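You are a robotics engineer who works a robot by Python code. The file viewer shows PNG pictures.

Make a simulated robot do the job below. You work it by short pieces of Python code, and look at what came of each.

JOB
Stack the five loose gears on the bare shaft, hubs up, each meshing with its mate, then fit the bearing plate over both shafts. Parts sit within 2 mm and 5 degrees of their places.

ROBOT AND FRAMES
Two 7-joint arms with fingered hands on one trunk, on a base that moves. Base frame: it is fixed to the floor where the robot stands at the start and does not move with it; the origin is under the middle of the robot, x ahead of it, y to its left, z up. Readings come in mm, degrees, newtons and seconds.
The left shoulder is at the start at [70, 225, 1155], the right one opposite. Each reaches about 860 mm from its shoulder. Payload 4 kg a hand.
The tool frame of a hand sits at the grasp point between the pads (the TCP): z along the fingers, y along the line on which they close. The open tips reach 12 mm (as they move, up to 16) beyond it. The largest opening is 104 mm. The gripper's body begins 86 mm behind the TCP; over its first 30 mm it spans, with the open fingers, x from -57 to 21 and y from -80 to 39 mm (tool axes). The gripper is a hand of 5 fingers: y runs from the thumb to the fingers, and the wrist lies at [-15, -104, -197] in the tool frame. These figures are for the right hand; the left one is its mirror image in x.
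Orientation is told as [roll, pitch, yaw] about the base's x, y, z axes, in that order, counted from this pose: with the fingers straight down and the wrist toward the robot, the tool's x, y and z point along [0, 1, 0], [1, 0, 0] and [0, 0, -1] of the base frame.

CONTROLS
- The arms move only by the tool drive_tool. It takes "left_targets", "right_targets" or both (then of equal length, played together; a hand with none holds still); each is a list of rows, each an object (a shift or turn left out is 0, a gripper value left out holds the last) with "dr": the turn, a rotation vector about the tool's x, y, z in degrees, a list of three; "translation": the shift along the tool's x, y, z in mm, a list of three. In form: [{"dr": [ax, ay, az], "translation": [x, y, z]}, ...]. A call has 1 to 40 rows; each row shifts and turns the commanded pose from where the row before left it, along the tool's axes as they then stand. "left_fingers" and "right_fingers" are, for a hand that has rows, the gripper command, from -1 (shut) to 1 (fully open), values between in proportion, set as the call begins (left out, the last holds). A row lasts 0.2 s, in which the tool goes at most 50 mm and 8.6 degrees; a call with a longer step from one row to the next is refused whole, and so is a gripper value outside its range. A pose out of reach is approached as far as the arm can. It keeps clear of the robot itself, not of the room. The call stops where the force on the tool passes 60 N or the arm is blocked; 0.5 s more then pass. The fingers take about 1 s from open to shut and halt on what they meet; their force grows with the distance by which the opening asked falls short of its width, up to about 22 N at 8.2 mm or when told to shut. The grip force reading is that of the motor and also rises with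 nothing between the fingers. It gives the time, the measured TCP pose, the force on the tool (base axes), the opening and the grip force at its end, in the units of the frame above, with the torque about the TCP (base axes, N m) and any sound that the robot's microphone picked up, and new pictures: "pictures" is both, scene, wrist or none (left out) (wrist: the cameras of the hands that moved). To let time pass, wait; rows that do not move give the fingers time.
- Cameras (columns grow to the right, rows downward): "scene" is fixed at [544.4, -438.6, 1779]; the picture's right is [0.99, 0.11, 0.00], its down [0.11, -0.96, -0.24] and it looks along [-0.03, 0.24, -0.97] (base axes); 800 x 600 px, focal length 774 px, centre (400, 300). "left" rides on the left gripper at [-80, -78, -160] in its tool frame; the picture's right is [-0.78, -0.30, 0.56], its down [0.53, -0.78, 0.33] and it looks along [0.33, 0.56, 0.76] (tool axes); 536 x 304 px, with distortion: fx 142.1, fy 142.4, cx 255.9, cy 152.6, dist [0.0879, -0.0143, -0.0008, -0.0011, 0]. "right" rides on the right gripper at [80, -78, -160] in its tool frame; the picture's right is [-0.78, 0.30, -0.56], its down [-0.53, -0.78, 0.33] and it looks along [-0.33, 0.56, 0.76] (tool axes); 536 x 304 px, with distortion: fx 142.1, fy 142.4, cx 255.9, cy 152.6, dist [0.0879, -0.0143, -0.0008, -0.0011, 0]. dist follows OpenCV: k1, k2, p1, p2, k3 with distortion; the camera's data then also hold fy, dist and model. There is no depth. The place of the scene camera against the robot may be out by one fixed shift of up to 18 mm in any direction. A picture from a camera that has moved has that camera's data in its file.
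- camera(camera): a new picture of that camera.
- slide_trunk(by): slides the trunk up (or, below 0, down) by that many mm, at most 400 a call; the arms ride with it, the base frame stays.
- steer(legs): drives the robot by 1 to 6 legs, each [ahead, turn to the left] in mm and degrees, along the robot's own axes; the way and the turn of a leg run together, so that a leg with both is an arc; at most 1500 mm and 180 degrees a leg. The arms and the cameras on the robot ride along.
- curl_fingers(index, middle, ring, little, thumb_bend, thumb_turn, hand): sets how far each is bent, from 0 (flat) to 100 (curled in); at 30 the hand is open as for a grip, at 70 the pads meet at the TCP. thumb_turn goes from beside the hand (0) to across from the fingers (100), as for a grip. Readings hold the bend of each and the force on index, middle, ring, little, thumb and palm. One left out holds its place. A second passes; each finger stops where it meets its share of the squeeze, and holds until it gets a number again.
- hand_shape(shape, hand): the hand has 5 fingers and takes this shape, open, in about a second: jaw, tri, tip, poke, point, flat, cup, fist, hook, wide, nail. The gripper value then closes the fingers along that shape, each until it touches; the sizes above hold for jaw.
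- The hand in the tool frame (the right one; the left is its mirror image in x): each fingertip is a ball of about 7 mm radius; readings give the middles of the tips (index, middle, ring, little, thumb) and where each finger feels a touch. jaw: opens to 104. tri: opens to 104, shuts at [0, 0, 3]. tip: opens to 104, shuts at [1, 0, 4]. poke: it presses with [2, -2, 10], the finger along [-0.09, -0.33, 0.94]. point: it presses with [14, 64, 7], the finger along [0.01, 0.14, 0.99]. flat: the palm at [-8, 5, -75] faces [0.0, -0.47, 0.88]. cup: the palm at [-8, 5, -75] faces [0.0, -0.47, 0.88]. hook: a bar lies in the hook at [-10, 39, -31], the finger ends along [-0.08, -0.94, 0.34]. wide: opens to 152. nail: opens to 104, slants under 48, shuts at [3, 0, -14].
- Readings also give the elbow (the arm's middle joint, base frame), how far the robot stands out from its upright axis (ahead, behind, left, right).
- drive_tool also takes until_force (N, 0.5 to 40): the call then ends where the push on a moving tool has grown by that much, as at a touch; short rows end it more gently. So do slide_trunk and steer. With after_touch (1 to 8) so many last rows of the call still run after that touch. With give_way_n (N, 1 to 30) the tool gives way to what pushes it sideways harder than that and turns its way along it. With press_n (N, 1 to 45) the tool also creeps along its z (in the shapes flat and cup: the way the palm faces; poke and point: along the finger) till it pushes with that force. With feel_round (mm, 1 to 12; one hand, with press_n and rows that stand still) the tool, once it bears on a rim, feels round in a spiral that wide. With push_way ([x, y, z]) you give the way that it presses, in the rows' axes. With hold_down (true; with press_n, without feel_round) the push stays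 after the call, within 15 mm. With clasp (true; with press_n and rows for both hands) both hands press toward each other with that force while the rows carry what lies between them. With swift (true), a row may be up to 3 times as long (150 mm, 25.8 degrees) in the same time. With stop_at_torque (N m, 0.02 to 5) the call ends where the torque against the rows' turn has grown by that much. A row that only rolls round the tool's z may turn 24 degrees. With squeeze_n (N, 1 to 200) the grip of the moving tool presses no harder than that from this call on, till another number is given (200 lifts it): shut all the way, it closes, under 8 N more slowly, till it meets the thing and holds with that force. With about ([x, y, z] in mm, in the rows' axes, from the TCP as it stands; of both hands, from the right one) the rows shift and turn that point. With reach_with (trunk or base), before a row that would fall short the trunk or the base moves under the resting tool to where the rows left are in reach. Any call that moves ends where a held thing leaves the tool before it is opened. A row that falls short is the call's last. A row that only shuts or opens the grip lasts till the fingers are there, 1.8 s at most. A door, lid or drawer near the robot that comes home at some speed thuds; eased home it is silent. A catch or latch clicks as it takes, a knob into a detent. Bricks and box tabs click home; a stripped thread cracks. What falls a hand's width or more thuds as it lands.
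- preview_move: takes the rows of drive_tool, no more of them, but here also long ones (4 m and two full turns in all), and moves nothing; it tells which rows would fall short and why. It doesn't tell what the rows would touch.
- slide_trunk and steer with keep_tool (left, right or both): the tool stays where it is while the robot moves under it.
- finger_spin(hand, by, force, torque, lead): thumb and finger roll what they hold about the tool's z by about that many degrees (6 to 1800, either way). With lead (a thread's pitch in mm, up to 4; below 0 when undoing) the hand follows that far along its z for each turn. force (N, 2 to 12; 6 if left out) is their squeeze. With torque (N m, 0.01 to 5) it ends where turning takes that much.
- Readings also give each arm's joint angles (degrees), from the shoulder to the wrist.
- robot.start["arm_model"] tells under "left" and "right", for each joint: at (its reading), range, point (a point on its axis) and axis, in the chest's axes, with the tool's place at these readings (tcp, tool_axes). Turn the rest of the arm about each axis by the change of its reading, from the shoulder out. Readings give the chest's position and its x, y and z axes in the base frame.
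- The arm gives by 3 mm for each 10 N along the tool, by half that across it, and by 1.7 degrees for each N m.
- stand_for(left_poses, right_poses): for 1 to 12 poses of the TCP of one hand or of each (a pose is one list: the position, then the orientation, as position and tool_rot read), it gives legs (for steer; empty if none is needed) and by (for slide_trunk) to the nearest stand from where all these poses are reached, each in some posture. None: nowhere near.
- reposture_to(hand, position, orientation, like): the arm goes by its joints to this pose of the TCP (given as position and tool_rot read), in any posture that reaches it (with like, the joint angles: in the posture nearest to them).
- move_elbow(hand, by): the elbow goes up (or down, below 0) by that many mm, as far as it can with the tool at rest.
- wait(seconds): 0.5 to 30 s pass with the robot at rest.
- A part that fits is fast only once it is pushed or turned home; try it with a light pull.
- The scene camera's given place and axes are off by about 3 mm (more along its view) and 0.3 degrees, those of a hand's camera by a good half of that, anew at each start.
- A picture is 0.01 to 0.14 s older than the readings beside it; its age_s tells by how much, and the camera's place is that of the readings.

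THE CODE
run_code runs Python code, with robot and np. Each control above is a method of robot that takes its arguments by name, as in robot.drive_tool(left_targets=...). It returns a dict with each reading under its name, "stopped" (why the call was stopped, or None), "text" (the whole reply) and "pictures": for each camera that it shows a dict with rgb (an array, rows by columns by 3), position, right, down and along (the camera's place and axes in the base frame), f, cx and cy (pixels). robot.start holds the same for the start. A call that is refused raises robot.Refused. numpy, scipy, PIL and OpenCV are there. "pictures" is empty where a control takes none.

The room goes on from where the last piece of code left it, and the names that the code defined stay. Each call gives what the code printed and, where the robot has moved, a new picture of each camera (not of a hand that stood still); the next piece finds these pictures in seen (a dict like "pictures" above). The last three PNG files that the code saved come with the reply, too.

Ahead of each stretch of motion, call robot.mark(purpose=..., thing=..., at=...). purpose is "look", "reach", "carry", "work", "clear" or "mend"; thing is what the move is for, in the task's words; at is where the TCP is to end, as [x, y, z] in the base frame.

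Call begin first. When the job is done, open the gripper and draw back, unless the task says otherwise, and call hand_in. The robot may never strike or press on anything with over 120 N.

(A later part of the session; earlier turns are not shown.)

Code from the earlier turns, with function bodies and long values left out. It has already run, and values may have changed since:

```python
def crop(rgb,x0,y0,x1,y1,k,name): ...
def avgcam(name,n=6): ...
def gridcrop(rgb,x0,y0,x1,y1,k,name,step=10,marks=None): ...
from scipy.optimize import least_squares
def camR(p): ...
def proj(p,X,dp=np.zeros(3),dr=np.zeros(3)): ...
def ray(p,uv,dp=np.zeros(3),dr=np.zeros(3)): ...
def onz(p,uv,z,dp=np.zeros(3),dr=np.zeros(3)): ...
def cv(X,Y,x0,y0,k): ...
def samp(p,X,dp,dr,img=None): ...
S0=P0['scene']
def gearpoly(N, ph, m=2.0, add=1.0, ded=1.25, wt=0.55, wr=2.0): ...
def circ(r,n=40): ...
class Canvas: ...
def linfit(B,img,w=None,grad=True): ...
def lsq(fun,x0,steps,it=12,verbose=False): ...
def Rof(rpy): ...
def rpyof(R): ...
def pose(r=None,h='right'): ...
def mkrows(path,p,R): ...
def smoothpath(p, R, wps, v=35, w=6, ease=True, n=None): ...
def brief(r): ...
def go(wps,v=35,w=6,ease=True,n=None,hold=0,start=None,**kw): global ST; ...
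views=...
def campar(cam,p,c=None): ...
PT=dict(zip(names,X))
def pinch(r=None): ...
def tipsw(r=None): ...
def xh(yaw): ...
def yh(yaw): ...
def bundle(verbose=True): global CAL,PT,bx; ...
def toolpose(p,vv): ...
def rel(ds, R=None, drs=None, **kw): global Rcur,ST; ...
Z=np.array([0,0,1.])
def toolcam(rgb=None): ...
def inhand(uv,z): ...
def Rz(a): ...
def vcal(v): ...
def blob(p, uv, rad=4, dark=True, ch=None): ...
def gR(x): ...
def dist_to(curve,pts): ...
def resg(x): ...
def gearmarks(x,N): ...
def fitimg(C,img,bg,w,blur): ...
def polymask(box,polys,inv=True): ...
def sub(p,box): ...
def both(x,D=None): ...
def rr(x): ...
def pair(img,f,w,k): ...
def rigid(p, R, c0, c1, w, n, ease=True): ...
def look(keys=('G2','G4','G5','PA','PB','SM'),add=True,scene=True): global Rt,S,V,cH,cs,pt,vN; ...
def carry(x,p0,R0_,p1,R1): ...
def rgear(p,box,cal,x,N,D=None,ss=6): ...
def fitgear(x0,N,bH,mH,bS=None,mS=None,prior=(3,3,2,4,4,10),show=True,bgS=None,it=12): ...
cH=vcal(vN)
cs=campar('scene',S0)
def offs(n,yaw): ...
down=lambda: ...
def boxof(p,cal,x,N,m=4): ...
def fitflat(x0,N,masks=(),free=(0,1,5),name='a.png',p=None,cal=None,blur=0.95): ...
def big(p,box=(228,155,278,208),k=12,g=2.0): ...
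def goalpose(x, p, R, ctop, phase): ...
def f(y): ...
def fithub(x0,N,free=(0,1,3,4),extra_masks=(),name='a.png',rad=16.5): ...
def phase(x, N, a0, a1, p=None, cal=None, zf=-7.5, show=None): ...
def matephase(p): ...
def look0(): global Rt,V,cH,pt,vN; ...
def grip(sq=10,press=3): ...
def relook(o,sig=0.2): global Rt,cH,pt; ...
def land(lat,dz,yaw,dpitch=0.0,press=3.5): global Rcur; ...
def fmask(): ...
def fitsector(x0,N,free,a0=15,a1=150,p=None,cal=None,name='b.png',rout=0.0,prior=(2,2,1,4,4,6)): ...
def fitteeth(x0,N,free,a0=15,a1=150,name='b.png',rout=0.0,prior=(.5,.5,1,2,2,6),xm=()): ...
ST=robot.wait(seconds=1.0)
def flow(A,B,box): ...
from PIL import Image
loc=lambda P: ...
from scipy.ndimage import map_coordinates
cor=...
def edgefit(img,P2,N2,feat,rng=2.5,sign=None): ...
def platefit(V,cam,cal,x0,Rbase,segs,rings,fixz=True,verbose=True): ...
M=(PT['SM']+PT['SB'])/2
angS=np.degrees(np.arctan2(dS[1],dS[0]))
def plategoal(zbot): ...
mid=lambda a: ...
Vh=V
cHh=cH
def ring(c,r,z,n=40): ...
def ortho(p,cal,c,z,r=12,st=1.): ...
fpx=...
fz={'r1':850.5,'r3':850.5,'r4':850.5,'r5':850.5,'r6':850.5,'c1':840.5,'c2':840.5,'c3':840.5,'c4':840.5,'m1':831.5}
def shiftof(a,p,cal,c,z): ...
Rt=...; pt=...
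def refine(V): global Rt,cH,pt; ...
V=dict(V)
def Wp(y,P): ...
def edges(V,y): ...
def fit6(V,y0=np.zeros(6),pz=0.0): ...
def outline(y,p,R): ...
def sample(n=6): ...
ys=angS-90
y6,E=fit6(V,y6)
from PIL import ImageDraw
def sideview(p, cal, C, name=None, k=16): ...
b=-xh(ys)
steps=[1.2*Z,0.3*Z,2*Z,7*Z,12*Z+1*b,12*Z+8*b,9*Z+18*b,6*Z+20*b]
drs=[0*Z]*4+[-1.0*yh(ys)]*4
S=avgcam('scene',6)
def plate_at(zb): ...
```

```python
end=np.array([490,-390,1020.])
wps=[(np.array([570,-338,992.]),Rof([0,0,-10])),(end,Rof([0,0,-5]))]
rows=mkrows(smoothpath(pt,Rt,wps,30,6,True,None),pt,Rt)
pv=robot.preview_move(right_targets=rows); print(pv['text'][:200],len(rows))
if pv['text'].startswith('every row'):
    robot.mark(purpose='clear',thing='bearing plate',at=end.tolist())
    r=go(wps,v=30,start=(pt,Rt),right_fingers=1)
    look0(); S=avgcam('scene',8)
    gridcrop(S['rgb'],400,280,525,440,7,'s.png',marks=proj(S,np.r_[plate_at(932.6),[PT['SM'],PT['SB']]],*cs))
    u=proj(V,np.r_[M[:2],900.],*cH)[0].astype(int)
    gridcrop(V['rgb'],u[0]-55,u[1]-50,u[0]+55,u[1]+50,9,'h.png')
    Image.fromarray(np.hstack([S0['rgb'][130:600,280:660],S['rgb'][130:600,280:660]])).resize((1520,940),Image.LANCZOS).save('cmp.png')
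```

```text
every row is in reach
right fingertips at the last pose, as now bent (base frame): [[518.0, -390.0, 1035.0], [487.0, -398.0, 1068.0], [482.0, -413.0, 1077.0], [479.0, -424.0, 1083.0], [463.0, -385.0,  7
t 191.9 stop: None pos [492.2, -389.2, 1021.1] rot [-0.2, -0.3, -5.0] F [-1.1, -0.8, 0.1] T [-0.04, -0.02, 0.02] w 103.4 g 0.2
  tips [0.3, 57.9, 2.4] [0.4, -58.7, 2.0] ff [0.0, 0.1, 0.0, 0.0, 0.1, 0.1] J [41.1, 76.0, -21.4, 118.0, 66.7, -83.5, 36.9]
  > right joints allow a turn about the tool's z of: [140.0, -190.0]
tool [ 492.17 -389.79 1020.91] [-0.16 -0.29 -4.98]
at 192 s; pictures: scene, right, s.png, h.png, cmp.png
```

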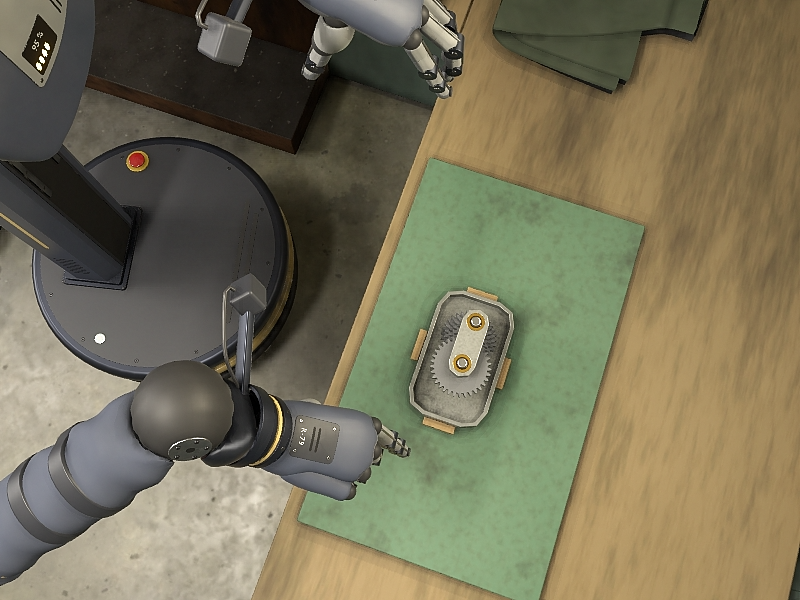

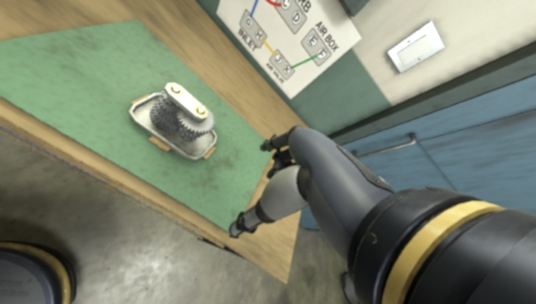

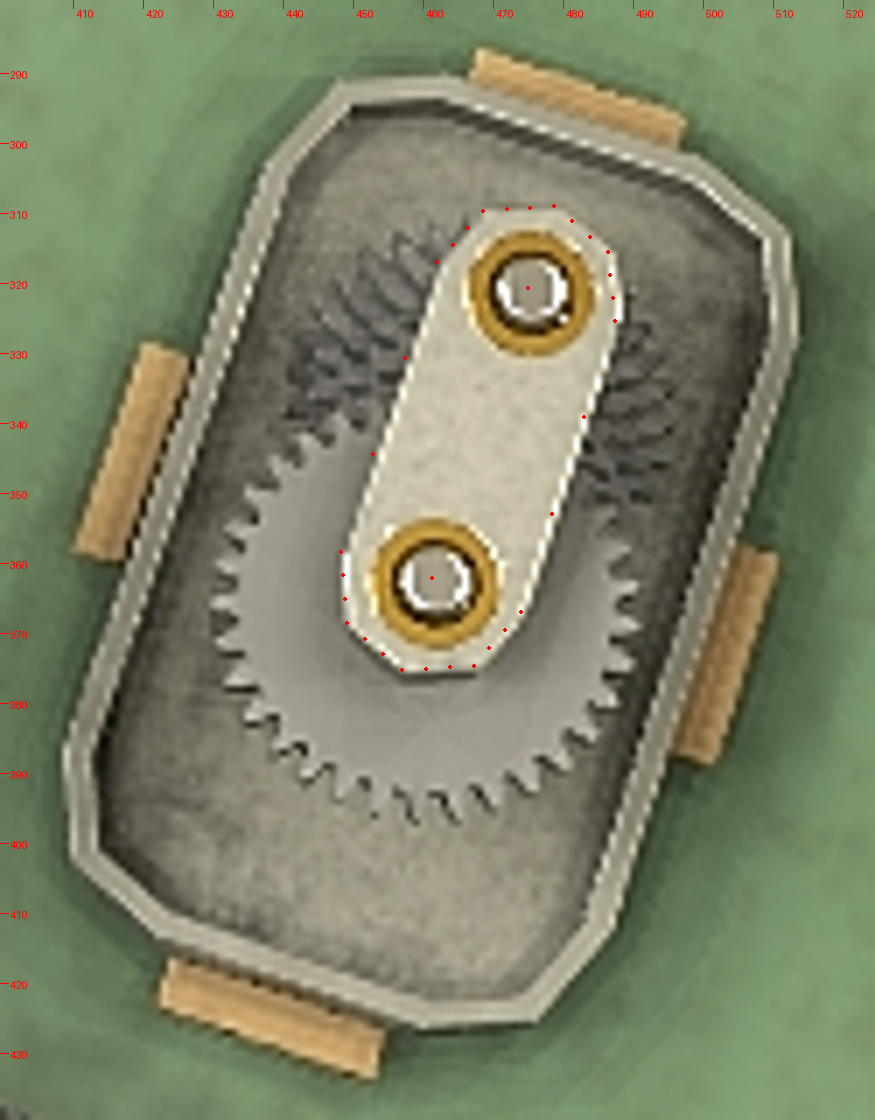

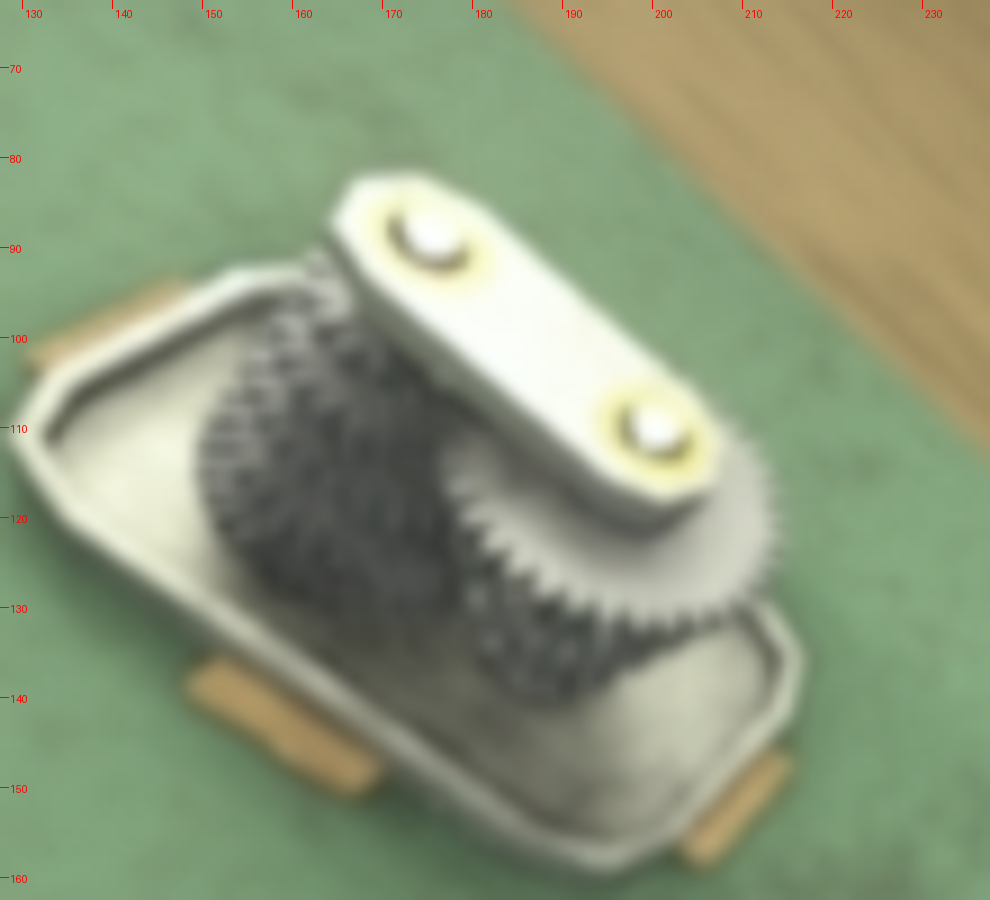

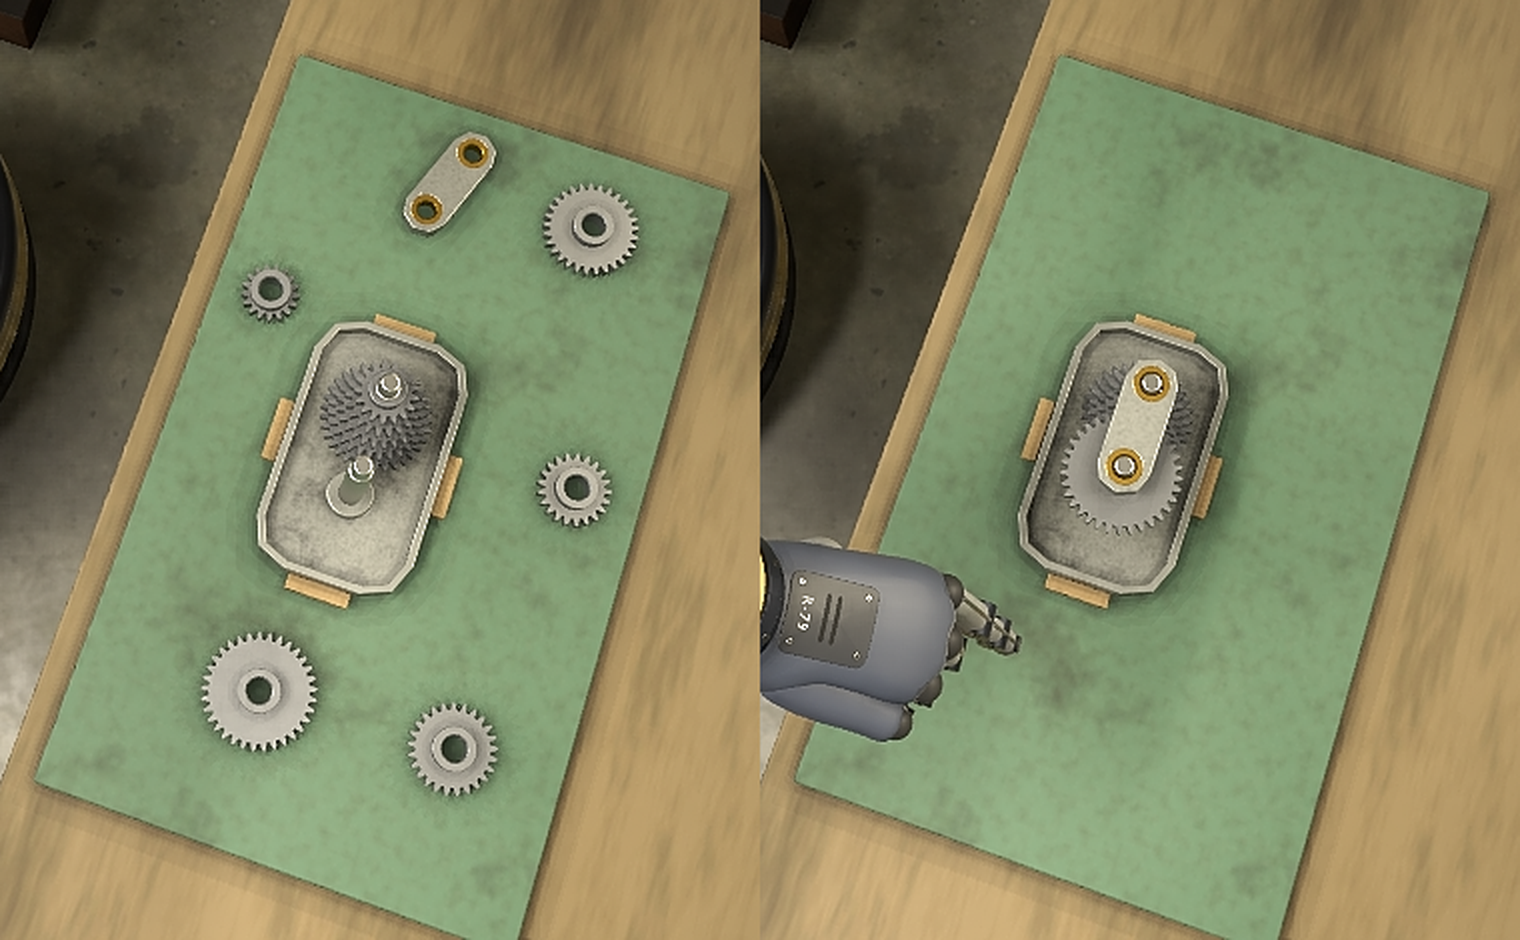

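```python
for k in ('r1','r3','r4','r5','r6','c1','c2'):
    c=onz(Vh,fpx[k],fz[k],*cHh); d,sc=shiftof(ortho(S0,cs,c,fz[k]),S,cs,c,fz[k]); print(k,d.round(2),round(sc,2),end='; ')
print()
im=S['rgb'].astype(float); org=(im[...,0]-im[...,2])/(im.mean(-1)+20); C=[]
for nm in ('SM','SB'):
    P=ring(PT[nm],9.9,943.2,36); P2=proj(S,P,*cs); c2=P2.mean(0); N2=(P2-c2)/np.linalg.norm(P2-c2,axis=1)[:,None]
    E=edgefit(im,P2,N2,org,2.0); X=np.array([onz(S,e,943.2,*cs) for e in E])
    s=least_squares(lambda y:np.hypot(X[:,0]-y[0],X[:,1]-y[1])-y[2],[*PT[nm][:2],10],loss='soft_l1',f_scale=.3); C.append(s.x)
    print(nm,'bushing minus shaft (start position)',(s.x[:2]-PT[nm][:2]).round(2),'r',s.x[2].round(2))
d=C[0][:2]-C[1][:2]; print('spacing',np.linalg.norm(d).round(2),'direction',np.degrees(np.arctan2(d[1],d[0])).round(2),'shafts',round(angS,2))
```

```text
r1 [0.35 0.37] 1.0; r3 [ 0.51 -0.42] 0.95; r4 [ 0.89 -0.22] 0.95; r5 [0.79 0.1 ] 0.99; r6 [0.78 0.16] 0.99; c1 [ 0.55 -0.22] 0.95; c2 [ 0.42 -0.03] 0.98; 
SM bushing minus shaft (start position) [ 0.55 -0.21] r 9.82
SB bushing minus shaft (start position) [ 0.66 -0.24] r 10.0
spacing 49.91 direction 77.31 shafts 77.18
at 192 s; pictures: none, as the robot has not moved
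```

Request:
hand_in()

```text
Handed in.
```

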